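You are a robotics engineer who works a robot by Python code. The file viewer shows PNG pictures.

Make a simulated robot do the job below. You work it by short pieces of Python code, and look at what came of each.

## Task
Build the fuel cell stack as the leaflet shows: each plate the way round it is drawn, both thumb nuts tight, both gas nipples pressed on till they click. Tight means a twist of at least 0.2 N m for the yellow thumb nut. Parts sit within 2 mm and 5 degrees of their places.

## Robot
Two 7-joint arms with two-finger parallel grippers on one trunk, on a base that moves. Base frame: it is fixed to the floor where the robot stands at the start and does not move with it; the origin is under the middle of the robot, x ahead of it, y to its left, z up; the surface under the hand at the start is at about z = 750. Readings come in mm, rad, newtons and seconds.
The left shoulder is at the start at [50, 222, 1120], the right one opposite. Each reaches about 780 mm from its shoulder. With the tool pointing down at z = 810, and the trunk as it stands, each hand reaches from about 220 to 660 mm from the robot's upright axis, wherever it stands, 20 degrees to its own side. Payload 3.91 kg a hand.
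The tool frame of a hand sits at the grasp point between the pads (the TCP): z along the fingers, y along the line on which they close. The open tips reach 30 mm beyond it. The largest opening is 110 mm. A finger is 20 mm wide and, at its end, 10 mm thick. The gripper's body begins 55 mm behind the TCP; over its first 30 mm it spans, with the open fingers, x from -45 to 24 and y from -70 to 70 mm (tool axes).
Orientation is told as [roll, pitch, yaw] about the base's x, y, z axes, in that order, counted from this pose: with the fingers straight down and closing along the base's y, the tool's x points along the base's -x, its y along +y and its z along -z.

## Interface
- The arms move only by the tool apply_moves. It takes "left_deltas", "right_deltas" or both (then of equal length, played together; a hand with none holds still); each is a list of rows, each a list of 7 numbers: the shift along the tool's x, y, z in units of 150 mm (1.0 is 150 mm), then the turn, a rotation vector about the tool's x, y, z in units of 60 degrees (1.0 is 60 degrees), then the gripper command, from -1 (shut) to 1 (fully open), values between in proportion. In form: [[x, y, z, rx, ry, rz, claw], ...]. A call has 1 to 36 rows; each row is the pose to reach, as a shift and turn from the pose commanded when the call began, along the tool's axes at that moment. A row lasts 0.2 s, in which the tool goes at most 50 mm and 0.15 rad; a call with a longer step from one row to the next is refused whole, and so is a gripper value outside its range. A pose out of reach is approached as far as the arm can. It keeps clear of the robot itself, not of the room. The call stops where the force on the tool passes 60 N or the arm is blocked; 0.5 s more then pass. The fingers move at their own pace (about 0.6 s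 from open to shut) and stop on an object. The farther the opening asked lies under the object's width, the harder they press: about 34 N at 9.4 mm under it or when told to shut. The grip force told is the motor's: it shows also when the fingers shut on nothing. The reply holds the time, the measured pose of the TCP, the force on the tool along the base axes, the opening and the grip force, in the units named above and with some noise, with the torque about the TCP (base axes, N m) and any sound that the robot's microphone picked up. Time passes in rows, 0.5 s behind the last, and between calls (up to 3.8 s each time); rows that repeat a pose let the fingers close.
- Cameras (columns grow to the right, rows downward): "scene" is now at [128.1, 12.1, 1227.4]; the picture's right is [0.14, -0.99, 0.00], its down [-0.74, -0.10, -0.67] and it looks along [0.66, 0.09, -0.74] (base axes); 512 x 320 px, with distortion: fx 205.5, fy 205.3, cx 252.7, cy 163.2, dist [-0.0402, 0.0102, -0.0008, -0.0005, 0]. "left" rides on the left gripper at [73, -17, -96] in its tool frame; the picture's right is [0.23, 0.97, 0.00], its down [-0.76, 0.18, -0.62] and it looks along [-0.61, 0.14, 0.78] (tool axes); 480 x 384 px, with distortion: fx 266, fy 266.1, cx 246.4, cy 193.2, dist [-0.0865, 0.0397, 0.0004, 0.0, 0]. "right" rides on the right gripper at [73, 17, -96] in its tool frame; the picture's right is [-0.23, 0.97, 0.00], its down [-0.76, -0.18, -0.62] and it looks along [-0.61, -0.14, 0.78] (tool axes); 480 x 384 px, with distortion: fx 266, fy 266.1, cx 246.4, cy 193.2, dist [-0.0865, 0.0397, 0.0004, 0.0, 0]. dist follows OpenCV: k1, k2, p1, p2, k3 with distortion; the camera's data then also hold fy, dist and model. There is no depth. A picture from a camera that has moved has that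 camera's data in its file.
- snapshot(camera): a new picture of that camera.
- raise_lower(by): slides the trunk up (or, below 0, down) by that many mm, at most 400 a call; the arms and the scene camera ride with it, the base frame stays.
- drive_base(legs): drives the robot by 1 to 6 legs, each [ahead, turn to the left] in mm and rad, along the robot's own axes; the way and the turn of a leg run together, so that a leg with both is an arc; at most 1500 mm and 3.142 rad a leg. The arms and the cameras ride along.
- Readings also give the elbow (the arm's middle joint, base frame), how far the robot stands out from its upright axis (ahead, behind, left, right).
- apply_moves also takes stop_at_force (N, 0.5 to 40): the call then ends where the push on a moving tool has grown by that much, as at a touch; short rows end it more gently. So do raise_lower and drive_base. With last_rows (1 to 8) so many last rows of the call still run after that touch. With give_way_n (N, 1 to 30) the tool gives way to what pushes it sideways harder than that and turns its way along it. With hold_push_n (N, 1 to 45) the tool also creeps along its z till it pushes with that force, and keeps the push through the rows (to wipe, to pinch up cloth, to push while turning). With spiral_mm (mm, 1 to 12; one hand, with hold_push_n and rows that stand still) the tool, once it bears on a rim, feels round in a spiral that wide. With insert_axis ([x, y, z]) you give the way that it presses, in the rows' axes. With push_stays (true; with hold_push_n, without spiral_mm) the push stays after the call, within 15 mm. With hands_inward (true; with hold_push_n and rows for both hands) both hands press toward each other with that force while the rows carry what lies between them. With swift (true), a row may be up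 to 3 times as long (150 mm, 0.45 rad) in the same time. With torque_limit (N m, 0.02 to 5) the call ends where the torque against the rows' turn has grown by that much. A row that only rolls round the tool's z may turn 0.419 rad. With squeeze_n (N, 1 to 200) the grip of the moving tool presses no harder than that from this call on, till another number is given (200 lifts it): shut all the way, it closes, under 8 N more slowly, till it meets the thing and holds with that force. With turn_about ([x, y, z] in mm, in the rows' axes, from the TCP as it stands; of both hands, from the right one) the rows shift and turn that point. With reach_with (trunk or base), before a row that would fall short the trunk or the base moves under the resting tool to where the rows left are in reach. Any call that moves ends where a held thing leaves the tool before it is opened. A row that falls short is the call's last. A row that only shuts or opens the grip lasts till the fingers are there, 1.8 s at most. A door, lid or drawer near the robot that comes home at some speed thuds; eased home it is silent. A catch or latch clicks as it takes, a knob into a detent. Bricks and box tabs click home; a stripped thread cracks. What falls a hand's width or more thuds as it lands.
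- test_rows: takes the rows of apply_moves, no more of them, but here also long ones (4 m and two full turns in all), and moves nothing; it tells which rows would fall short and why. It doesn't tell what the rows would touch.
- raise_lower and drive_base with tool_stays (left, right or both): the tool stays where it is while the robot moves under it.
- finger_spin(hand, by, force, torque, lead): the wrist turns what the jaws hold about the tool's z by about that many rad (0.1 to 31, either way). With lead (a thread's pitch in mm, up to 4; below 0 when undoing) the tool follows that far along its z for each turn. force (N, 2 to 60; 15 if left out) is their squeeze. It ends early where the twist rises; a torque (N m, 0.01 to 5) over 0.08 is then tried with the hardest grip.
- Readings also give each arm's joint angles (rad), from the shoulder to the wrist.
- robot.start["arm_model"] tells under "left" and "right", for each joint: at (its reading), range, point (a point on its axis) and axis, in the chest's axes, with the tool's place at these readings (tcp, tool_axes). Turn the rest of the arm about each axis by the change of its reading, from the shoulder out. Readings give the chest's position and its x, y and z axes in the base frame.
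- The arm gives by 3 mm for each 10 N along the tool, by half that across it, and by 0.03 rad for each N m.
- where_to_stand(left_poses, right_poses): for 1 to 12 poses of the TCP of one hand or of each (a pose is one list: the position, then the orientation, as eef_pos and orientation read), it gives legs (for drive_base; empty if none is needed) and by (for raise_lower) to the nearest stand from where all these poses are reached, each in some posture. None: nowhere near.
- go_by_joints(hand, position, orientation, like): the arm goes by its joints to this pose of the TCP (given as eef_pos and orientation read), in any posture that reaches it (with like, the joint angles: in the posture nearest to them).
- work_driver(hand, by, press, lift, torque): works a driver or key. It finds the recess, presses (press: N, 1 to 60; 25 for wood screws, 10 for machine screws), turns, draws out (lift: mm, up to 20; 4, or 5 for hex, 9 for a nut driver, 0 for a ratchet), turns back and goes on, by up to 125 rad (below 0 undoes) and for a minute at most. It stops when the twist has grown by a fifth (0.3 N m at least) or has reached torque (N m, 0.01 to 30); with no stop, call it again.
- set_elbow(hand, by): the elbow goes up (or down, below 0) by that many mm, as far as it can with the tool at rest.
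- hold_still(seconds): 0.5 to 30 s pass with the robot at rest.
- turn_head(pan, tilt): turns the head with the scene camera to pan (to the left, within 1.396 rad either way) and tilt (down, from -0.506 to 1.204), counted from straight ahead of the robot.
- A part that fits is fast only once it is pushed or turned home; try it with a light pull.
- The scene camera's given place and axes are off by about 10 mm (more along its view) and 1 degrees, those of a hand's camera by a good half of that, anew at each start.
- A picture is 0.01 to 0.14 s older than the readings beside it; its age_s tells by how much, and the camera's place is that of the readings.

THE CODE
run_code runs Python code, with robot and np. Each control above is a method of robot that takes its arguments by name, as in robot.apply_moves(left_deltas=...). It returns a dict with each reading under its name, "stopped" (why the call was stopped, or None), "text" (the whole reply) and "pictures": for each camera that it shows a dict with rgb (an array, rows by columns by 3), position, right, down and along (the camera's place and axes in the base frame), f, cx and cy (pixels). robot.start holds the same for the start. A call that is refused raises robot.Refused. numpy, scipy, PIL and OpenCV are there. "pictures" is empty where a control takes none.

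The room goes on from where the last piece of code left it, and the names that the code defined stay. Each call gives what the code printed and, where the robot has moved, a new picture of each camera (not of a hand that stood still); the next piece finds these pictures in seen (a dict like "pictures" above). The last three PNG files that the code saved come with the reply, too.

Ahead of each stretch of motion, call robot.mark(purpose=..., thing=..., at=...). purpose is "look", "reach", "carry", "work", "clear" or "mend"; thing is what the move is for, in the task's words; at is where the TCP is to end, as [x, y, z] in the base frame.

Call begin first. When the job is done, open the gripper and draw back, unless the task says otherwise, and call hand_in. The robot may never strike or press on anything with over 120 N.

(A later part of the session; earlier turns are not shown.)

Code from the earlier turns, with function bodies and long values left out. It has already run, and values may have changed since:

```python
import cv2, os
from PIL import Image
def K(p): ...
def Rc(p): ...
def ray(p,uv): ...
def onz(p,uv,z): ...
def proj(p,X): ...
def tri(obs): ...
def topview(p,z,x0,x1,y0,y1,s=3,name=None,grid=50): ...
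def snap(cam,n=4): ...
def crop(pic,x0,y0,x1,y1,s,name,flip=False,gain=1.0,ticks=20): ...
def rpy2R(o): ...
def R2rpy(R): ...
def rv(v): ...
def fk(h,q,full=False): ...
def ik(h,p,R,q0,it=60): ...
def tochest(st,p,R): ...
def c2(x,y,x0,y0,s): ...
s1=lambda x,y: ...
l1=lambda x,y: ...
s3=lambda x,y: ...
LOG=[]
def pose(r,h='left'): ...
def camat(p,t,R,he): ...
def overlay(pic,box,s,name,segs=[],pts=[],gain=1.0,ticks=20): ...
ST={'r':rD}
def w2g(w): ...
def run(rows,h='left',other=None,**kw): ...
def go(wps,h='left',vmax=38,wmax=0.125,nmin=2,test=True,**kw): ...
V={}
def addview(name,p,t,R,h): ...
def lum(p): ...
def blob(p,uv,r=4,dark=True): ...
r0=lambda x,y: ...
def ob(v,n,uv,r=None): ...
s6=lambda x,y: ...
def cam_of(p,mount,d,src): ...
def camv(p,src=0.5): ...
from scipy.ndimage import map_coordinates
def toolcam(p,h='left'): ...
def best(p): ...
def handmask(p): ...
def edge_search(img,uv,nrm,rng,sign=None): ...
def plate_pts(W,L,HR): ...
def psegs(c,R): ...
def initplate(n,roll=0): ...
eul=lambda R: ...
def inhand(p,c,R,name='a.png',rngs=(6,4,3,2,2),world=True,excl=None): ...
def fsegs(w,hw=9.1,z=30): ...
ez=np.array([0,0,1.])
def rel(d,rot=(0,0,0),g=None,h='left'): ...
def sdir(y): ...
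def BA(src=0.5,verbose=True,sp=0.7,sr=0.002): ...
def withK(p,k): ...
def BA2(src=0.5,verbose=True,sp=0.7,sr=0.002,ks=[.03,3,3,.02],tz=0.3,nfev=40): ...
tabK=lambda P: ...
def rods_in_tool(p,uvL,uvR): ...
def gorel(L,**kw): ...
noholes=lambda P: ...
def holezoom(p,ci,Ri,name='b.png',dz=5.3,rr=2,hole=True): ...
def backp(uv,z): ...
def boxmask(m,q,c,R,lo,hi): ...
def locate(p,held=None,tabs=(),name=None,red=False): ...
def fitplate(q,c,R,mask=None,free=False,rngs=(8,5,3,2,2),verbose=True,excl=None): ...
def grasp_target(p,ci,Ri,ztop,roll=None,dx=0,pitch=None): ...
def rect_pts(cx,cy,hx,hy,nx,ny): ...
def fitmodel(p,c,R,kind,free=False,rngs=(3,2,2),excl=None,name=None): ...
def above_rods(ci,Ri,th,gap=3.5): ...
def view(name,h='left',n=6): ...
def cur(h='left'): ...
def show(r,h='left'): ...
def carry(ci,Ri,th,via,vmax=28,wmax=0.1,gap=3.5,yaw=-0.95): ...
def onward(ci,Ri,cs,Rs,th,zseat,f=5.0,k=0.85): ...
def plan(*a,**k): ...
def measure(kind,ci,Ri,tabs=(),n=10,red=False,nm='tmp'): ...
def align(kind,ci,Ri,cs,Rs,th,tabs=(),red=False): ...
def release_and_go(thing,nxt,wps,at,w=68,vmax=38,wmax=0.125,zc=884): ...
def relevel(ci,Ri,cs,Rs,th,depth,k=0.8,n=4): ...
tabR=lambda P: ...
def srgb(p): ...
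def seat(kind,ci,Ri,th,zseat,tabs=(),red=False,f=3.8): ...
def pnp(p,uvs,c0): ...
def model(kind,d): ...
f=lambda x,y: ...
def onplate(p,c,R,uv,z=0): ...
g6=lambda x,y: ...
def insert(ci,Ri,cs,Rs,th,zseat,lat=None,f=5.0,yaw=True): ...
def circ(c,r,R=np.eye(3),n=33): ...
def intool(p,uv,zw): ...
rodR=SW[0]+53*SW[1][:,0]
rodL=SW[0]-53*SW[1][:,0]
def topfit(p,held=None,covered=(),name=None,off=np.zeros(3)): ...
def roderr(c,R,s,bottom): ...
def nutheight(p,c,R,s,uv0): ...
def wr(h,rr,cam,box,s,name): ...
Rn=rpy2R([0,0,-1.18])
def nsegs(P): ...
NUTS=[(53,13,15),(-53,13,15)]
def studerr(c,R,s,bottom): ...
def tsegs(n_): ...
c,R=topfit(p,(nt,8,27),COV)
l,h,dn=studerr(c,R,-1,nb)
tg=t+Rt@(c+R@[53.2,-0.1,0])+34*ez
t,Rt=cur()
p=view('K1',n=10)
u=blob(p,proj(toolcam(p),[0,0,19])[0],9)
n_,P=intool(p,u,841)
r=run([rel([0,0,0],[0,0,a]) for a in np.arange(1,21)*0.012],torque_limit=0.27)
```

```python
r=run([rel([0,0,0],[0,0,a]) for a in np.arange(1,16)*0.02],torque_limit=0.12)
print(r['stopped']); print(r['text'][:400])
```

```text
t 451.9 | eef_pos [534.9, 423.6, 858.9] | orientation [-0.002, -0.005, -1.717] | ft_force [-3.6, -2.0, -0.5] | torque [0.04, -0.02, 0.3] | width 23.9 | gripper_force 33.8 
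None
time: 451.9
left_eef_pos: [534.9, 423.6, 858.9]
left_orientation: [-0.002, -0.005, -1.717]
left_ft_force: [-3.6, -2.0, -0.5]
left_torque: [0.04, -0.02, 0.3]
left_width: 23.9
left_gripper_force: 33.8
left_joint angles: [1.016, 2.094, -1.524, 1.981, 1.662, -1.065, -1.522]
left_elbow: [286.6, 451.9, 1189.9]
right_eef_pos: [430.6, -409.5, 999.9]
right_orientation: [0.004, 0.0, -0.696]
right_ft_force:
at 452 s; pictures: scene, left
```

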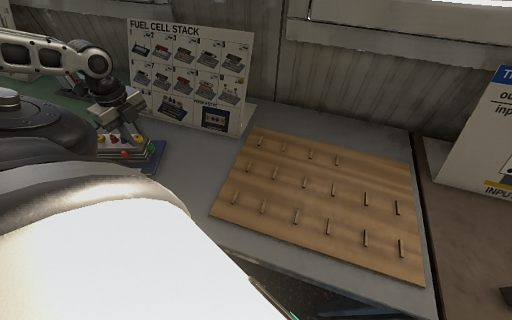

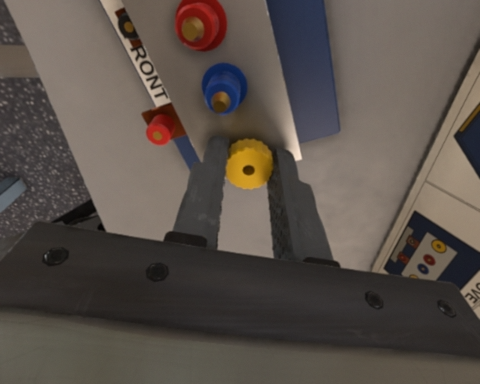

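```python
r=robot.hold_still(seconds=0.5)
print(r['text'][:330])
import inspect
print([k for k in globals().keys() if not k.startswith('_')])
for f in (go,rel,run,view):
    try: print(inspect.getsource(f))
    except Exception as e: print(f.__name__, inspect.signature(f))
```

```text
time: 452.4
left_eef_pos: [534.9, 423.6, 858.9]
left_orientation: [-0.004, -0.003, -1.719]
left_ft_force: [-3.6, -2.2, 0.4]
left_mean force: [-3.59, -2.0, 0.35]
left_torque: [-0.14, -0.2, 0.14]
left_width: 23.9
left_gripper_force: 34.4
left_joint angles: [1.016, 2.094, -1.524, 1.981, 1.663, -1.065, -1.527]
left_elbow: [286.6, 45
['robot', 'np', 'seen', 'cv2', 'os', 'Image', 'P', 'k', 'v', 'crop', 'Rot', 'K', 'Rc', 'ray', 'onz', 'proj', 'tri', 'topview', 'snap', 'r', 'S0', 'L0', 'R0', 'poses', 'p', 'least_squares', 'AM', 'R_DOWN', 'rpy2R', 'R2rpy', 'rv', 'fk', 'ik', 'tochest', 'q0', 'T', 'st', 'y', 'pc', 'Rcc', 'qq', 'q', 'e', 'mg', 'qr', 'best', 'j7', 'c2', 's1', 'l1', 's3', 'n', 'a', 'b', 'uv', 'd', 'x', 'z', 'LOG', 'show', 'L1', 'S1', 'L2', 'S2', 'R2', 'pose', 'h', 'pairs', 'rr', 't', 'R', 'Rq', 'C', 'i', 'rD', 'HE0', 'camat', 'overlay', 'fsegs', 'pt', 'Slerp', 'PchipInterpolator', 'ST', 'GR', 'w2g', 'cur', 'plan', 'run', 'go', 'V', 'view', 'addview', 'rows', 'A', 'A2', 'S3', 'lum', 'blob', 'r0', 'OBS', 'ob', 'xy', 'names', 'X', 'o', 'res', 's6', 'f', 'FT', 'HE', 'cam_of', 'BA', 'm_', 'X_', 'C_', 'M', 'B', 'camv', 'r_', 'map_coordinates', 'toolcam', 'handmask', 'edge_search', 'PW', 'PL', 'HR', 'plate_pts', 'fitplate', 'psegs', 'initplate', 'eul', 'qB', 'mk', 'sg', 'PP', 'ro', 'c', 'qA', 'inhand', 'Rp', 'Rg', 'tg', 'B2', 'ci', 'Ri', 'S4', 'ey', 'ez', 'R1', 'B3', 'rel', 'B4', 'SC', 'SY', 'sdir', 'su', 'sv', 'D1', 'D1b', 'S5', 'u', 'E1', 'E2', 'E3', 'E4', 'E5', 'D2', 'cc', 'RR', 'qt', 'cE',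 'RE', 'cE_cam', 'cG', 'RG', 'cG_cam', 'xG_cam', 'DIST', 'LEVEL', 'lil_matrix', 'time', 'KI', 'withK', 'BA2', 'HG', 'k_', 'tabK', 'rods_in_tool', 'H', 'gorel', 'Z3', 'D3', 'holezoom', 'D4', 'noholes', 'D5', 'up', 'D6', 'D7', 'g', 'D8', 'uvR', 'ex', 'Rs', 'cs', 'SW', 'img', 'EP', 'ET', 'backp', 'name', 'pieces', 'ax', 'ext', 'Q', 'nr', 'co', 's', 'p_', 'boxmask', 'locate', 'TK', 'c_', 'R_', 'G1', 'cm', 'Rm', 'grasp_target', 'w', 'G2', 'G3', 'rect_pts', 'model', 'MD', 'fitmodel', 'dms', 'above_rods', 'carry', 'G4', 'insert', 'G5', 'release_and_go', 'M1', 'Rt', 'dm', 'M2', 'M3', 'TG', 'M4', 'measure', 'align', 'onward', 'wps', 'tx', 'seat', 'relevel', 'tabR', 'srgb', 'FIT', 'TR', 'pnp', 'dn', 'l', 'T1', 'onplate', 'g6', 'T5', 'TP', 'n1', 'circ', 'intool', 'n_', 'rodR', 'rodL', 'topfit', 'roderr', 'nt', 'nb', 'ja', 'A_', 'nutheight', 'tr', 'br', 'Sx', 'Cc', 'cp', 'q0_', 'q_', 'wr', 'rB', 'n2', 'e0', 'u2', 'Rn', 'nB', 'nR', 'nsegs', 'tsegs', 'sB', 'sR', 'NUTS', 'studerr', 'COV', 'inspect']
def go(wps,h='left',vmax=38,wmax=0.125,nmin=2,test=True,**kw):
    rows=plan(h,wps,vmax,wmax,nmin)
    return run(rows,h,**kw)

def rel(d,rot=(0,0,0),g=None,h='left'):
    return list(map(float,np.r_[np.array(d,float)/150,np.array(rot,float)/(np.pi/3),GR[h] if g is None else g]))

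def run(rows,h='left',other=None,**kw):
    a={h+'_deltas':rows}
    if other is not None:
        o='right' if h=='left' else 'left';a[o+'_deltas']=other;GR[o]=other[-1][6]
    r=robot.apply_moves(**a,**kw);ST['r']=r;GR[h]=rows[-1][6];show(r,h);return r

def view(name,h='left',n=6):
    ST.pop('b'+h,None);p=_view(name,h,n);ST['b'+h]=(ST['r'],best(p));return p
at 452 s; pictures: scene
```

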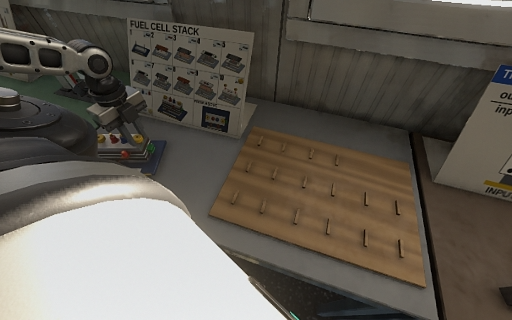

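```python
r=robot.snapshot(camera='left')
print([k for k in r.keys()])
print(r['text'][:300])
print(NUTS if len(str(NUTS))<800 else str(NUTS)[:800]); print(rodL,rodR)
for l_ in LOG[-45:]:
    print(str(l_)[:260] if not isinstance(l_,dict) else {k:l_.get(k) for k in ('time','left_eef_pos','left_orientation','left_torque','left_width','stopped')})
```

```text
on the tool changed by as much as was asked; the commanded pose now lies on the row's line, as far along as the tool got"}
{'time': 207.0, 'left_eef_pos': [534.2, 422.6, 863.9], 'left_orientation': [-0.001, 0.002, -3.002], 'left_torque': [-0.06, -0.02, 0.01], 'left_width': 24.2, 'stopped': None}
{'time': 233.8, 'left_eef_pos': [534.6, 424.0, 861.3], 'left_orientation': [0.006, -0.009, 0.15], 'left_torque': [-0.04, 0.03, 0.0], 'left_width': 38.1, 'stopped': None}
{'time': 295.4, 'left_eef_pos': [535.4, 423.4, 856.4], 'left_orientation': [0.01, -0.015, 0.625], 'left_torque': [0.02, 0.0, 0.01], 'left_width': 37.9, 'stopped': 'it turns too hard, or the strokes slip, at about 0.28 N m'}
{'time': 296.3, 'left_eef_pos': [534.6, 422.6, 854.5], 'left_orientation': [0.01, -0.014, 0.629], 'left_torque': [0.03, -0.01, 0.01], 'left_width': 23.5, 'stopped': None}
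{'time': 298.7, 'left_eef_pos': [534.6, 422.6, 854.5], 'left_orientation': [0.009, -0.014, 0.561], 'left_torque': [-0.04, 0.0, -0.03], 'left_width': 23.5, 'stopped': 'stopped in row 7 (left hand): the torque grew by the amount asked; the commanded pose is now the measured one'}
{'time': 299.4, 'left_eef_pos': [534.2, 422.5, 858.2], 'left_orientation': [0.009, -0.014, 0.561], 'left_torque': [0.0, -0.01, 0.03], 'left_width': 39.8, 'stopped': None}
{'time': 300.4, 'left_eef_pos': [534.3, 421.3, 890.6], 'left_orientation': [0.009, -0.014, 0.561], 'left_torque': [0.04, 0.02, -0.01], 'left_width': 39.8, 'stopped': None}
{'time': 301.6, 'left_eef_pos': [534.1, 421.7, 890.3], 'left_orientation': [0.009, -0.014, 0.561], 'left_torque': [0.01, -0.01, -0.04], 'left_width': 39.8, 'stopped': None}
{'time': 305.0, 'left_eef_pos': [829.0, 143.4, 822.2], 'left_orientation': [0.005, -0.004, 1.633], 'left_torque': [0.02, -0.01, 0.0], 'left_width': 42.6, 'stopped': None}
{'time': 306.4, 'left_eef_pos': [827.4, 143.7, 782.8], 'left_orientation': [0.005, -0.004, 1.633], 'left_torque': [-0.02, 0.04, 0.01], 'left_width': 40.1, 'stopped': None}
{'time': 307.6, 'left_eef_pos': [827.2, 145.0, 783.0], 'left_orientation': [0.002, -0.006, 1.635], 'left_torque': [0.02, 0.0, 0.03], 'left_width': 24.7, 'stopped': None}
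{'time': 312.3, 'left_eef_pos': [492.9, 524.5, 870.9], 'left_orientation': [0.003, 0.0, 1.627], 'left_torque': [0.01, -0.01, -0.01], 'left_width': 24.7, 'stopped': None}
{'time': 313.0, 'left_eef_pos': [493.9, 522.2, 869.7], 'left_orientation': [0.003, 0.0, 1.626], 'left_torque': [0.02, 0.02, 0.02], 'left_width': 24.7, 'stopped': None}
{'time': 314.9, 'left_eef_pos': [493.8, 523.5, 866.2], 'left_orientation': [0.004, 0.0, 1.627], 'left_torque': [0.01, -0.01, -0.02], 'left_width': 24.7, 'stopped': "stopped in row 7 (left hand): the force on the tool changed by as much as was asked; the commanded pose now lies on the row's line, as far along as the tool got"}
{'time': 317.9, 'left_eef_pos': [493.9, 521.1, 862.9], 'left_orientation': [-0.003, -0.003, -2.474], 'left_torque': [-0.05, 0.17, 0.03], 'left_width': 24.6, 'stopped': None}
{'time': 374.7, 'left_eef_pos': [493.7, 522.1, 858.8], 'left_orientation': [-0.005, -0.005, -2.474], 'left_torque': [0.0, 0.01, -0.02], 'left_width': 38.4, 'stopped': None}
{'time': 396.0, 'left_eef_pos': [494.8, 522.8, 858.1], 'left_orientation': [-0.005, 0.003, -1.957], 'left_torque': [0.02, 0.02, 0.0], 'left_width': 39.0, 'stopped': 'the twist at the wrist rose to the torque asked for'}
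{'time': 400.7, 'left_eef_pos': [636.0, -180.4, 831.7], 'left_orientation': [0.0, 0.002, -1.178], 'left_torque': [0.02, 0.03, 0.0], 'left_width': 32.8, 'stopped': None}
{'time': 401.9, 'left_eef_pos': [641.0, -174.7, 797.8], 'left_orientation': [-0.001, 0.0, -1.178], 'left_torque': [-0.01, -0.02, 0.01], 'left_width': 29.9, 'stopped': None}
{'time': 403.0, 'left_eef_pos': [640.8, -175.3, 797.5], 'left_orientation': [-0.001, 0.002, -1.178], 'left_torque': [0.01, -0.02, 0.0], 'left_width': 13.3, 'stopped': None}
{'time': 407.8, 'left_eef_pos': [522.6, 460.7, 873.6], 'left_orientation': [0.002, -0.001, -1.179], 'left_torque': [-0.01, 0.04, 0.01], 'left_width': 13.3, 'stopped': None}
{'time': 408.5, 'left_eef_pos': [520.8, 460.8, 875.2], 'left_orientation': [0.002, 0.001, -1.179], 'left_torque': [-0.01, -0.03, -0.02], 'left_width': 13.3, 'stopped': None}
{'time': 411.8, 'left_eef_pos': [518.8, 459.5, 863.7], 'left_orientation': [0.002, 0.001, -1.179], 'left_torque': [0.02, 0.05, -0.02], 'left_width': 13.3, 'stopped': "stopped in row 13 (left hand): the force on the tool changed by as much as was asked; the commanded pose now lies on the row's line, as far along as the tool got"}
{'time': 413.5, 'left_eef_pos': [518.8, 459.5, 863.7], 'left_orientation': [0.002, 0.001, -1.179], 'left_torque': [0.04, 0.01, 0.01], 'left_width': 13.3, 'stopped': "stopped in row 5 (left hand): the force on the tool changed by as much as was asked; the commanded pose now lies on the row's line, as far along as the tool got"}
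{'time': 414.6, 'left_eef_pos': [518.8, 459.4, 863.7], 'left_orientation': [0.005, 0.002, -1.18], 'left_torque': [0.08, -0.03, 0.0], 'left_width': 13.3, 'stopped': None}
{'time': 415.6, 'left_eef_pos': [518.8, 459.4, 863.8], 'left_orientation': [0.003, 0.0, -1.18], 'left_torque': [0.01, 0.01, 0.02], 'left_width': 30.7, 'stopped': None}
{'time': 419.9, 'left_eef_pos': [579.4, -176.1, 836.5], 'left_orientation': [0.003, 0.002, -1.18], 'left_torque': [-0.01, -0.03, -0.03], 'left_width': 30.7, 'stopped': None}
{'time': 421.2, 'left_eef_pos': [580.5, -173.5, 797.8], 'left_orientation': [0.003, 0.0, -1.18], 'left_torque': [-0.01, 0.01, -0.02], 'left_width': 27.3, 'stopped': None}
{'time': 422.4, 'left_eef_pos': [580.6, -174.6, 796.9], 'left_orientation': [0.003, 0.0, -1.18], 'left_torque': [0.03, 0.01, 0.0], 'left_width': 13.1, 'stopped': None}
{'time': 427.7, 'left_eef_pos': [511.0, 486.1, 872.9], 'left_orientation': [-0.005, -0.003, -1.182], 'left_torque': [-0.04, -0.02, 0.01], 'left_width': 13.1, 'stopped': None}
{'time': 429.3, 'left_eef_pos': [510.8, 484.6, 872.7], 'left_orientation': [-0.005, -0.003, -1.182], 'left_torque': [0.04, 0.0, 0.01], 'left_width': 13.1, 'stopped': "stopped in row 6 (left hand): the force on the tool changed by as much as was asked; the commanded pose now lies on the row's line, as far along as the tool got"}
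{'time': 432.4, 'left_eef_pos': [510.2, 485.7, 864.3], 'left_orientation': [-0.003, -0.003, -1.182], 'left_torque': [0.06, -0.04, 0.0], 'left_width': 13.2, 'stopped': "stopped in row 13 (left hand): the force on the tool changed by as much as was asked; the commanded pose now lies on the row's line, as far along as the tool got"}
{'time': 433.6, 'left_eef_pos': [510.1, 485.7, 864.3], 'left_orientation': [-0.002, -0.003, -1.18], 'left_torque': [0.03, 0.04, -0.01], 'left_width': 13.2, 'stopped': None}
{'time': 434.7, 'left_eef_pos': [510.1, 485.7, 864.3], 'left_orientation': [-0.002, -0.003, -1.18], 'left_torque': [0.01, -0.02, -0.02], 'left_width': 13.2, 'stopped': None}
{'time': 436.0, 'left_eef_pos': [510.2, 485.7, 864.3], 'left_orientation': [-0.006, -0.003, -1.181], 'left_torque': [0.08, -0.08, -0.01], 'left_width': 13.2, 'stopped': None}
{'time': 436.9, 'left_eef_pos': [508.5, 483.9, 866.2], 'left_orientation': [-0.004, -0.003, -1.181], 'left_torque': [0.02, -0.01, 0.01], 'left_width': 40.6, 'stopped': None}
{'time': 438.9, 'left_eef_pos': [535.5, 424.2, 858.9], 'left_orientation': [-0.006, -0.003, -1.181], 'left_torque': [0.01, 0.0, -0.02], 'left_width': 40.6, 'stopped': None}
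{'time': 440.1, 'left_eef_pos': [535.0, 423.8, 858.0], 'left_orientation': [0.0, 0.001, -1.182], 'left_torque': [-0.02, -0.02, 0.06], 'left_width': 24.2, 'stopped': None}
{'time': 446.6, 'left_eef_pos': [534.9, 423.6, 859.0], 'left_orientation': [-0.003, -0.004, -1.41], 'left_torque': [-0.04, -0.12, 0.18], 'left_width': 23.8, 'stopped': None}
{'time': 451.9, 'left_eef_pos': [534.9, 423.6, 858.9], 'left_orientation': [-0.002, -0.005, -1.717], 'left_torque': [0.04, -0.02, 0.3], 'left_width': 23.9, 'stopped': None}
at 452 s; pictures: none, as the robot has not moved
```

```python
def avgT(n=8):
    T_=[];Y=[]
    for i in range(n):
        r=robot.hold_still(seconds=0.5);T_.append(r['left_torque']);Y.append(r['left_orientation'][2])
    T_=np.array(T_);print(T_[:,2],Y);print('mean',T_.mean(0).round(3),'sd',T_.std(0).round(3), r['left_mean force'] if 'left_mean force' in r else '');ST['r']=r
    return T_
T_=avgT(6)
```

```text
[0.15 0.15 0.18 0.1  0.07 0.05] [-1.72, -1.72, -1.722, -1.722, -1.722, -1.722]
mean [0.042 0.237 0.117] sd [0.065 0.075 0.047] [-3.39, -2.18, -0.18]
at 455 s; pictures: scene
```

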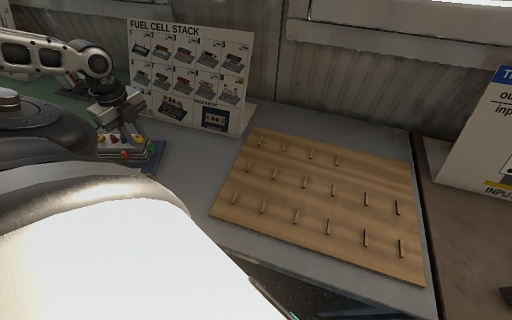

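```python
ims=[]
for l_ in LOG[-4:]:
    print(l_['time'], list(l_['pictures'].keys()))
    if 'left' in l_['pictures']:
        im=np.array(l_['pictures']['left']['rgb'])[125:205,208:288]
        ims.append(cv2.resize(im,None,fx=6,fy=6,interpolation=cv2.INTER_CUBIC))
if ims:
    while len(ims)<4: ims.append(np.zeros_like(ims[0]))
    Image.fromarray(np.vstack([np.hstack(ims[:2]),np.hstack(ims[2:4])]).astype(np.uint8)).save('a.png')
for l_ in LOG:
    if 'rolled' in l_['text'] or 'stroke' in l_['text']:
        print(l_['time'],[x for x in l_['text'].split('\n') if not x.startswith(('left_','right_','chest','head','robot','stands','trunk'))])
```

```text
438.9 []
440.1 []
446.6 []
451.9 []
233.8 ['time: 233.8', 'stops so far: 1', 'fingers rolled: 9.407', 'strokes: 5']
295.4 ['time: 295.4', 'stops so far: 1', 'fingers rolled: 19.199', 'strokes: 11', 'stopped: it turns too hard, or the strokes slip, at about 0.28 N m']
374.7 ['time: 374.7', 'stops so far: 1', 'fingers rolled: 25.133', 'strokes: 9']
396.0 ['time: 396.0', 'stops so far: 1', 'fingers rolled: 2.81', 'strokes: 4', 'stopped: the twist at the wrist rose to the torque asked for']
at 455 s; pictures: none, as the robot has not moved
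```

```python
print(list(V.keys())[-6:])
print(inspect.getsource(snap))
pn=snap('left',8)
k_=list(V.keys())[-1]; print(type(V[k_]), V[k_].keys() if isinstance(V[k_],dict) else len(V[k_]))
b_=ST.get('bleft'); print(b_[0]['time'], type(b_[1]))
```

```text
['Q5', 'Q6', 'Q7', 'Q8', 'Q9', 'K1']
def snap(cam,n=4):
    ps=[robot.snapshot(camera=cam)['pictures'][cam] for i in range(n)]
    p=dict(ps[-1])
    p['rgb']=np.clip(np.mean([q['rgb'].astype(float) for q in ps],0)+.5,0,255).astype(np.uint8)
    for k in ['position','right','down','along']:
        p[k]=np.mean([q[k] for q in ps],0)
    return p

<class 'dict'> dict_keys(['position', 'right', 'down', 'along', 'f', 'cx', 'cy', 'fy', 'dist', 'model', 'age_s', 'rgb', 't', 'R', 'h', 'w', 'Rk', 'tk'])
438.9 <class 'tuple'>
at 455 s; pictures: none, as the robot has not moved
```

```python
def cr(p,x0=208,y0=125,s=80,sc=8):
    im=np.array(p['rgb'])[y0:y0+s,x0:x0+s]
    return cv2.resize(im,None,fx=sc,fy=sc,interpolation=cv2.INTER_CUBIC)
Image.fromarray(np.hstack([cr(V['K1']),cr(pn)])).save('a.png')
```

```text
at 455 s; pictures: a.png
```

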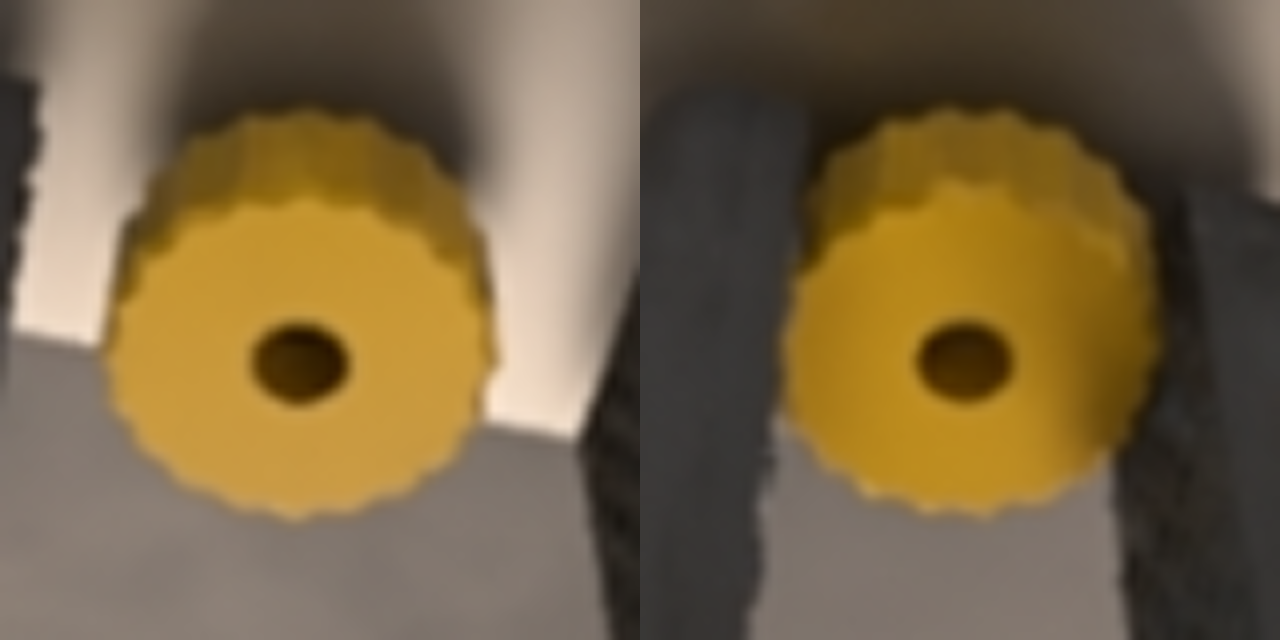

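```python
def rect_top(p,uvc,ztool):
    cam=toolcam(p)
    c=onz(cam,uvc,ztool)[0]
    g=np.linspace(-16,16,641)
    X_,Y_=np.meshgrid(g,g)
    Pts=np.c_[c[0]+X_.ravel(),c[1]+Y_.ravel(),np.full(X_.size,ztool)]
    uv=np.array(proj(cam,Pts))
    out=np.stack([map_coordinates(p['rgb'][...,k].astype(float),[uv[:,1],uv[:,0]],order=3) for k in range(3)],-1).reshape(641,641,3)
    return np.clip(out,0,255),c
i1,c1=rect_top(V['K1'],[208+300/8-.5,125+363/8-.5],17.8)
i2,c2_=rect_top(pn,[208+325/8-.5,125+361/8-.5],17.8)
print(c1,c2_)
def polar(im):
    a=np.linspace(0,2*np.pi,1440,endpoint=False);rr=np.linspace(9,15,180)
    A_,R_=np.meshgrid(a,rr)
    return np.stack([map_coordinates(im[...,k],[320+20*R_*np.sin(A_),320+20*R_*np.cos(A_)],order=1) for k in range(3)],-1)
p1,p2=polar(i1),polar(i2)
Image.fromarray(np.vstack([p1,p2]).astype(np.uint8)).save('a.png')
for pp in (p1,p2):
    yv=(pp[...,0]-pp[...,2]);prof=yv[40:150].sum(0)/yv[10:30].mean(0)
    a=np.linspace(0,2*np.pi,1440,endpoint=False);m=(a>np.pi-0.95)&(a<np.pi+0.95)
    s_=prof[m]-np.polyval(np.polyfit(a[m]-np.pi,prof[m],3),a[m]-np.pi)
    w_=np.hanning(m.sum())**0.5
    print([(N,round(abs(z_),1),round(np.angle(z_)/N,3)) for N in range(15,25) for z_ in [np.sum(w_*s_*np.exp(1j*N*(a[m]-np.pi)))/100]])
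```

```text
[-0.772 -1.555 17.8  ] [-0.263 -0.022 17.8  ]
[(15, np.float64(0.7), np.float64(-0.186)), (16, np.float64(1.7), np.float64(0.187)), (17, np.float64(3.1), np.float64(0.167)), (18, np.float64(4.3), np.float64(0.154)), (19, np.float64(5.0), np.float64(0.144)), (20, np.float64(4.9), np.float64(0.135)), (21, np.float64(4.1), np.float64(0.127)), (22, np.float64(2.8), np.float64(0.12)), (23, np.float64(1.6), np.float64(0.11)), (24, np.float64(0.7), np.float64(0.091))]
[(15, np.float64(0.7), np.float64(-0.045)), (16, np.float64(2.2), np.float64(-0.011)), (17, np.float64(4.0), np.float64(-0.008)), (18, np.float64(5.4), np.float64(-0.008)), (19, np.float64(6.1), np.float64(-0.008)), (20, np.float64(5.8), np.float64(-0.008)), (21, np.float64(4.7), np.float64(-0.007)), (22, np.float64(3.1), np.float64(-0.006)), (23, np.float64(1.5), np.float64(-0.001)), (24, np.float64(0.3), np.float64(0.027))]
at 455 s; pictures: a.png
```

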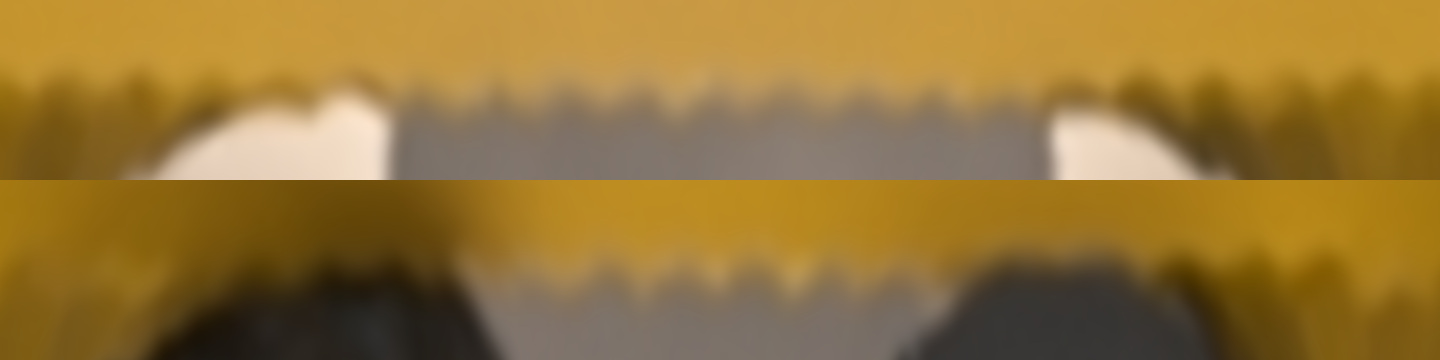

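```python
def holecentre(p,guess=(248,170)):
    im=p['rgb'].astype(float);x0,y0=int(guess[0]),int(guess[1])
    sub=im[y0-11:y0+12,x0-11:x0+12,0];thr=(np.median(sub)+sub.min())/2
    ys,xs=np.nonzero(sub<thr);return [x0-11+xs.mean(),y0-11+ys.mean()]
def phase(p,zt=17.8,guess=(248,170)):
    im,c=rect_top(p,holecentre(p,guess),zt);pp=polar(im)
    yv=(pp[...,0]-pp[...,2]);prof=yv[40:150].sum(0)/yv[10:30].mean(0)
    a=np.linspace(0,2*np.pi,1440,endpoint=False);m=(a>np.pi-0.9)&(a<np.pi+0.8)
    s_=prof[m]-np.polyval(np.polyfit(a[m]-np.pi,prof[m],3),a[m]-np.pi)
    z_=np.sum(np.hanning(m.sum())**0.5*s_*np.exp(1j*20*(a[m]-np.pi)))/100
    return round(float(np.angle(z_)/20),3),round(float(abs(z_)),1),c.round(2)
print('before',phase(pn))
r=run([rel([0,0,0],[0,0,a]) for a in np.arange(1,7)*0.02],torque_limit=0.25)
print(r['stopped'])
print('after',phase(snap('left',6)))
```

```text
before (-0.006, 5.4, array([-0.17,  0.02, 17.8 ]))
t 457.7 | eef_pos [534.9, 423.6, 859.0] | orientation [0.0, -0.003, -1.83] | ft_force [-2.4, -4.0, 0.5] | torque [-0.19, 0.12, 0.31] | width 23.9 | gripper_force 34.6 
None
after (-0.01, 4.9, array([-0.16,  0.09, 17.8 ]))
at 458 s; pictures: scene, left
```

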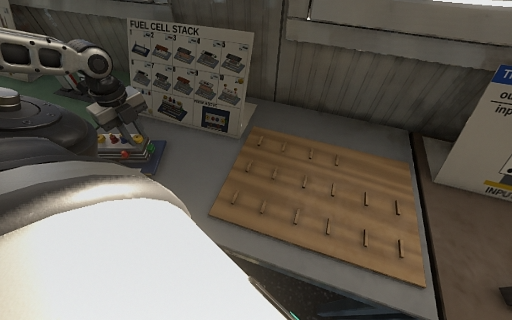

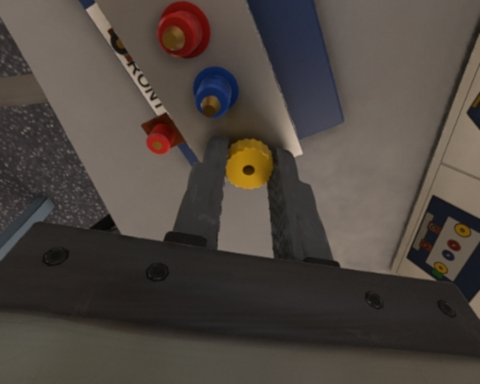

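```python
robot.mark(purpose='reach',thing='second thumb nut',at=[494,522.3,859])
run([rel([0,0,0],g=w2g(40))])
t,R=cur();print(t)
R2_=rpy2R([0,0,-0.95])
wps=[(np.array([t[0],t[1],884.]),R),(np.array([529,438,897.]),rpy2R([0,0,-1.65])),(np.array([500,508,897.]),rpy2R([0,0,-1.1])),(np.array([494,522.3,884.]),R2_),(np.array([494,522.3,859.]),R2_)]
rows=plan('left',wps,30,0.125,2)
for w_ in rows: print((t+R@(np.array(w_[:3])*150)).round(1), round(w_[5]*np.pi/3,2), round(w_[6],2))
```

```text
t 458.2 | eef_pos [537.1, 424.6, 859.2] | orientation [-0.003, -0.003, -1.841] | ft_force [-0.3, -0.4, 0.3] | torque [0.0, -0.01, 0.0] | width 39.8 | gripper_force 0.0 
   left_mean force : [-1.09, -0.99, -0.97]
[537.1 424.6 859.2]
[537.1 424.6 877. ] -0.0 -0.27
[534.5 428.6 892.6] -0.09 -0.27
[527.8 440.3 897. ] -0.22 -0.27
[521.2 454.8 897. ] -0.34 -0.27
[514.1 472.4 897. ] -0.47 -0.27
[507.  490.5 897. ] -0.6 -0.27
[500.6 506.5 897. ] -0.73 -0.27
[494.6 520.9 888.7] -0.85 -0.27
[494.  522.3 871.8] -0.89 -0.27
[494.  522.3 859. ] -0.89 -0.27
at 458 s; pictures: scene, left
```

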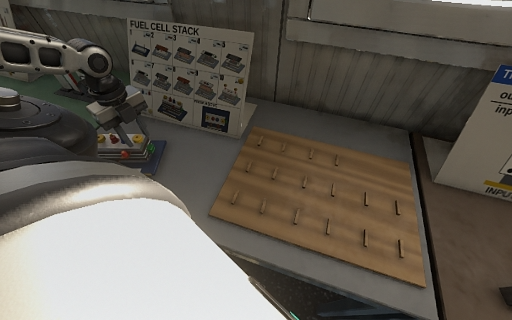

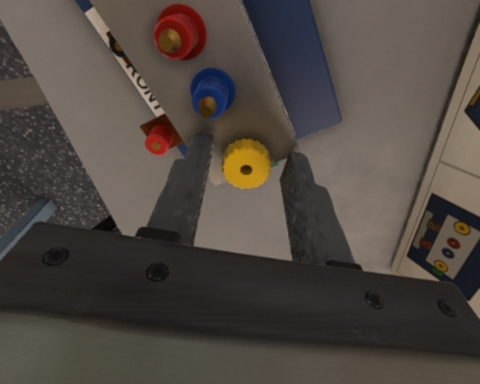

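```python
r=run(rows)
p=view('K2')
print(phase(p,zt=ST['r']['left_eef_pos'][2]-841))
```

```text
t 460.7 | eef_pos [493.2, 521.6, 859.6] | orientation [0.004, -0.005, -0.952] | ft_force [-0.5, -0.2, -0.2] | torque [0.01, 0.03, -0.01] | width 39.8 | gripper_force 0.1 
K2 cam-derived minus reading [-2.122  1.223 -0.895] [-0.001  0.003 -0.002]
(0.101, 3.9, array([-1.83,  1.29, 18.6 ]))
at 461 s; pictures: scene, left
```

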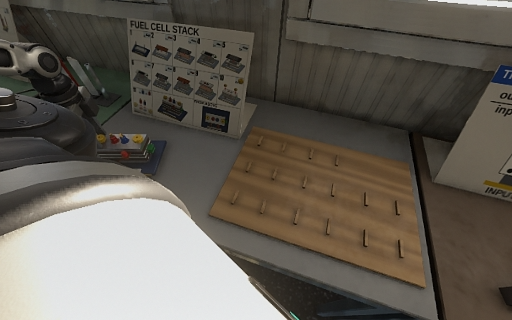

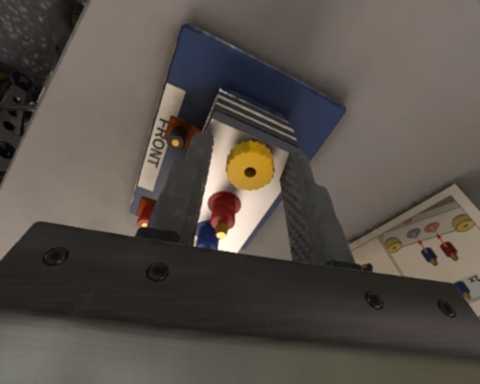

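```python
robot.mark(purpose='work',thing='second thumb nut',at=[494.4,521.5,859])
run([rel([-1.0,1.0,0.3],g=w2g(32))]+[rel([-1.0,1.0,0.3],g=-1)]*2)
print('before',phase(snap('left',6)))
r=run([rel([0,0,0],[0,0,a]) for a in np.arange(1,16)*0.02],torque_limit=0.28)
print(r['stopped'])
print('after',phase(snap('left',6)))
```

```text
t 461.6 | eef_pos [493.6, 523.4, 858.4] | orientation [0.009, -0.005, -0.954] | ft_force [-1.3, 1.0, 0.5] | torque [0.03, -0.15, -0.04] | width 24.6 | gripper_force 33.8 
   left_mean force : [-0.57, 1.63, 0.41]
before (0.106, 4.1, array([-0.92,  0.01, 17.8 ]))
t 466.1 | eef_pos [493.9, 523.5, 858.3] | orientation [0.003, 0.001, -1.242] | ft_force [-1.5, -0.2, 0.2] | torque [0.07, -0.1, 0.27] | width 24.6 | gripper_force 34.3 
None
after (0.1, 4.8, array([-0.87,  0.05, 17.8 ]))
at 466 s; pictures: scene, left
```

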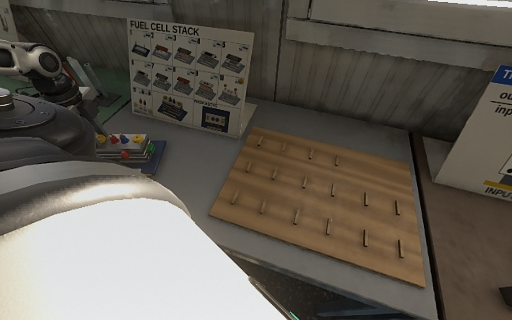

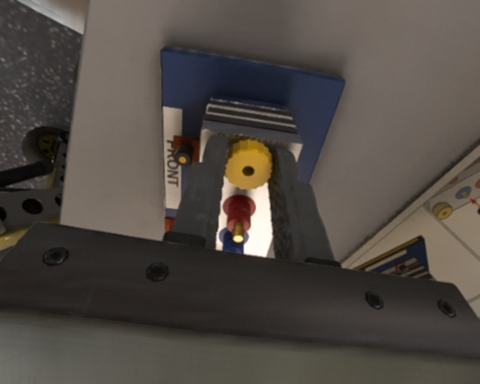

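```python
T_=avgT(8)
```

```text
[0.12 0.08 0.12 0.08 0.1  0.1  0.15 0.11] [-1.245, -1.246, -1.246, -1.247, -1.247, -1.247, -1.247, -1.247]
mean [0.003 0.13  0.108] sd [0.077 0.176 0.022] [0.55, -0.11, 0.31]
at 470 s; pictures: scene
```

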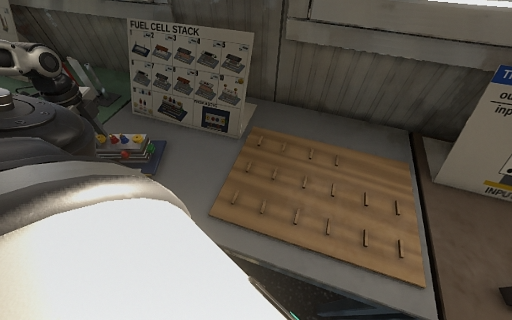

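```python
r=run([rel([0,0,0],[0,0,a]) for a in np.arange(1,17)*0.03],torque_limit=0.26)
print(r['stopped'], [x for x in r['text'].split('\n') if 'sound' in x])
print('after',phase(snap('left',6)))
T_=avgT(5)
```

```text
t 474.4 | eef_pos [494.1, 521.7, 858.5] | orientation [0.005, -0.001, -1.723] | ft_force [2.1, 0.8, 0.2] | torque [-0.03, 0.05, 0.33] | width 24.8 | gripper_force 34.0 
None []
after (0.074, 4.3, array([-0.8 ,  0.04, 17.8 ]))
[0.21 0.28 0.12 0.07 0.11] [-1.725, -1.726, -1.728, -1.728, -1.728]
mean [0.062 0.1   0.158] sd [0.055 0.07  0.076] [3.41, 1.7, 0.58]
at 477 s; pictures: scene, left
```

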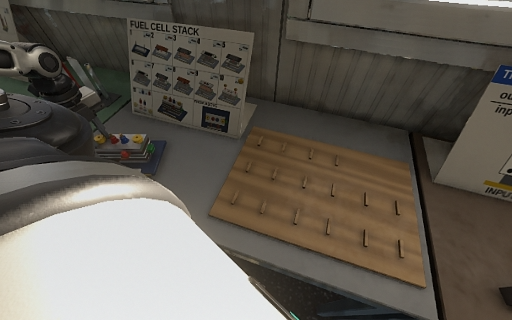

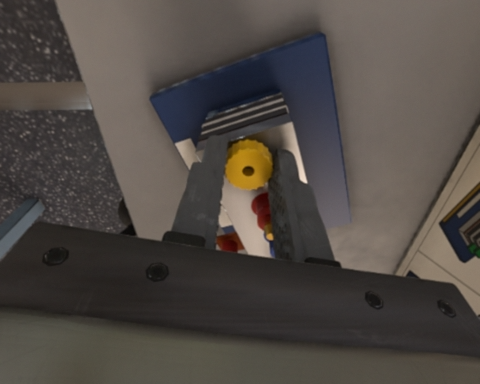

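```python
robot.mark(purpose='clear',thing='second thumb nut',at=[500,420,960])
t,R=cur()
run([rel([0,0,0],g=w2g(40))])
t,R=cur()
r=go([(np.array([t[0],t[1],900.]),R,w2g(40)),(np.array([500,420,960.]),Rn,1.0)])
pf=snap('left',6); ps=snap('scene',6)
Image.fromarray(cv2.resize(pf['rgb'],None,fx=2.5,fy=2.5,interpolation=cv2.INTER_CUBIC)).save('a.png')
crop(ps,60,10,280,190,5,'b.png')
```

```text
t 477.9 | eef_pos [493.8, 521.6, 858.4] | orientation [0.006, 0.001, -1.728] | ft_force [0.8, -0.1, -0.1] | torque [-0.04, -0.03, -0.01] | width 39.9 | gripper_force 0.0 
   left_mean force : [0.82, 0.18, 0.34]
t 479.8 | eef_pos [500.3, 419.2, 961.3] | orientation [-0.003, 0.007, -1.181] | ft_force [0.1, -0.2, 0.2] | torque [-0.01, 0.0, 0.02] | width 109.9 | gripper_force 0.2
at 480 s; pictures: scene, left, a.png, b.png
```

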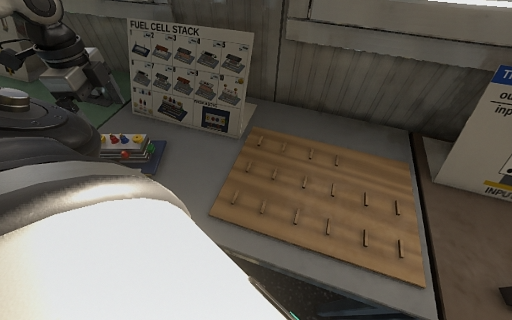

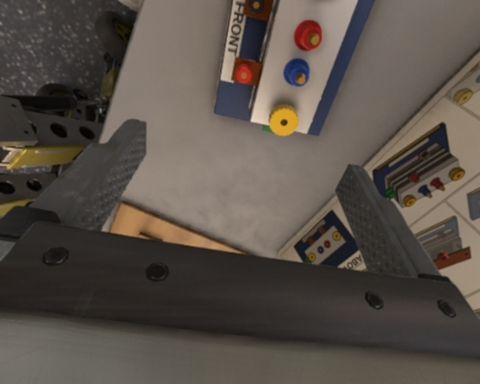

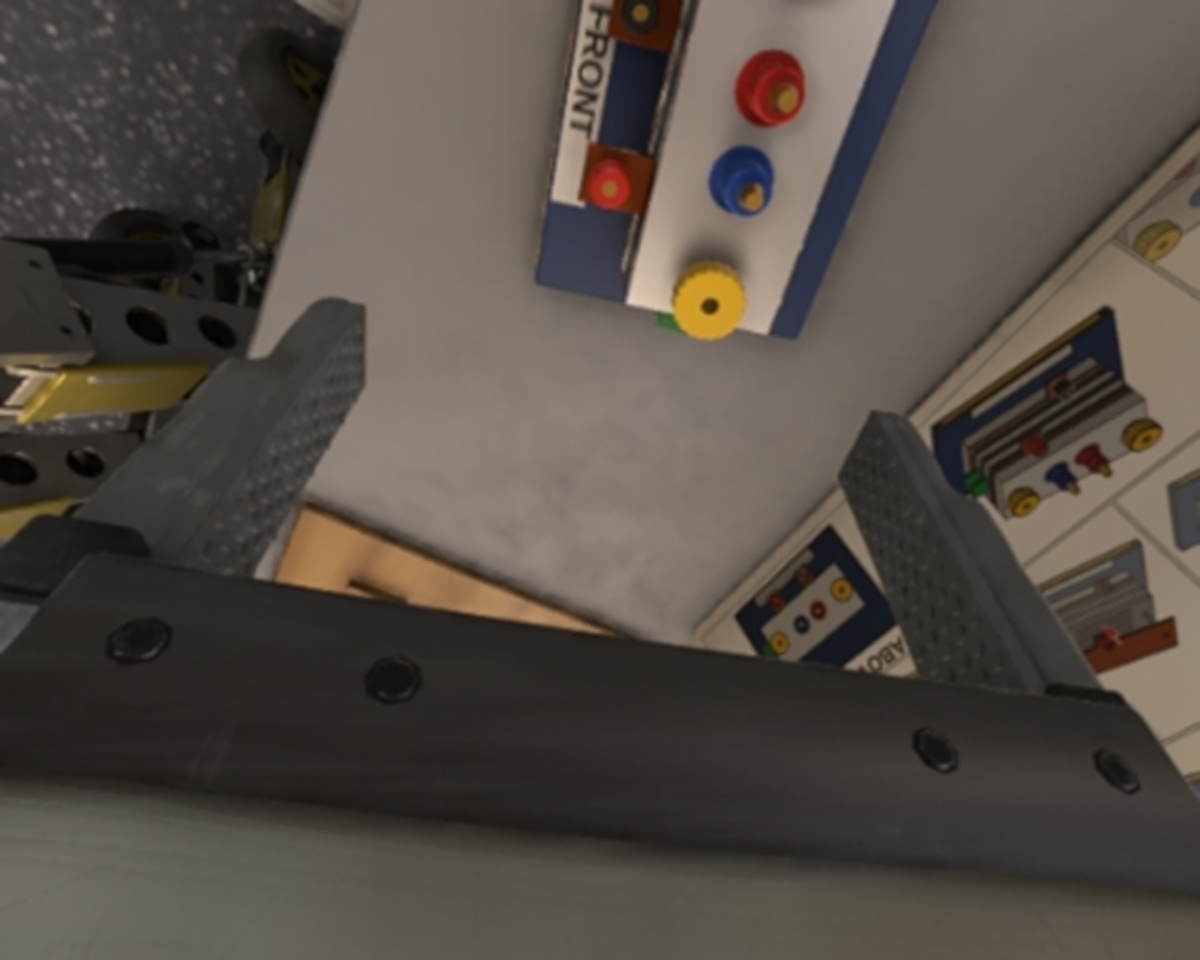

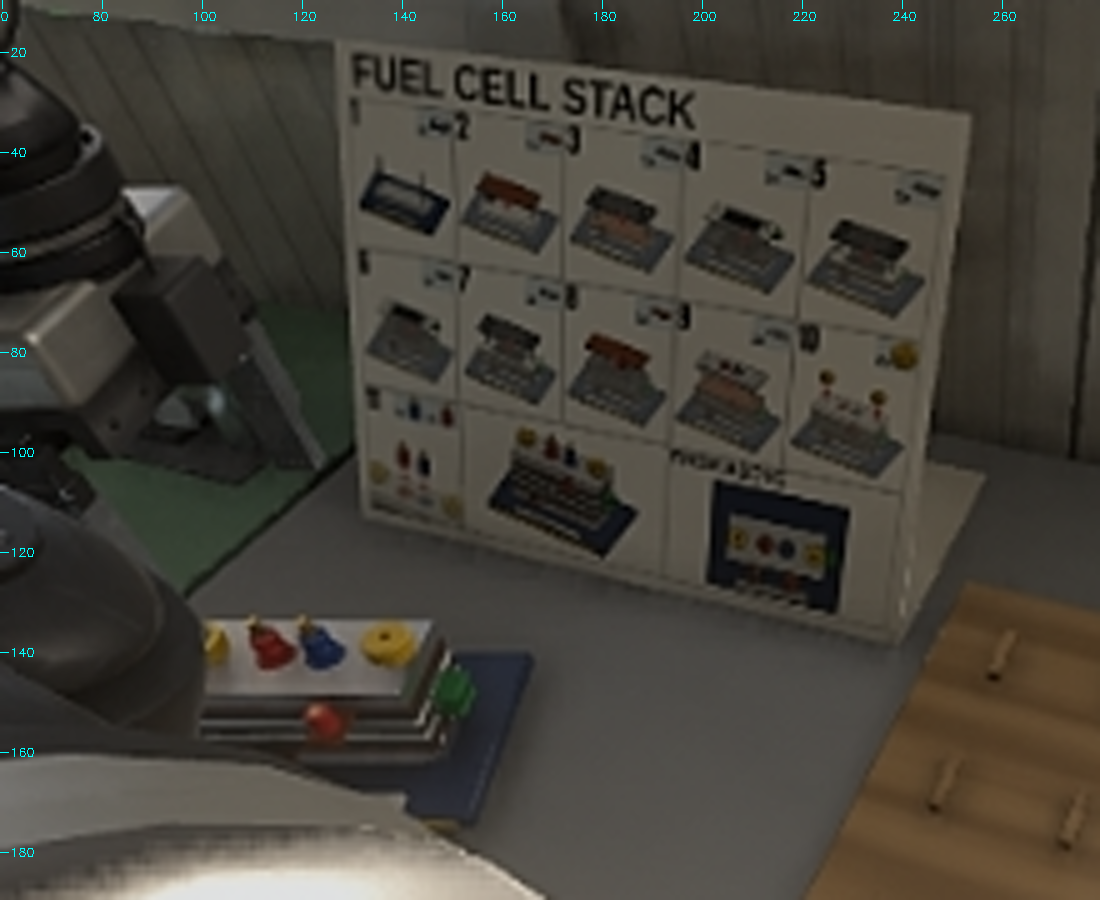

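Request:
hand_in()

```text
Handed in.
```

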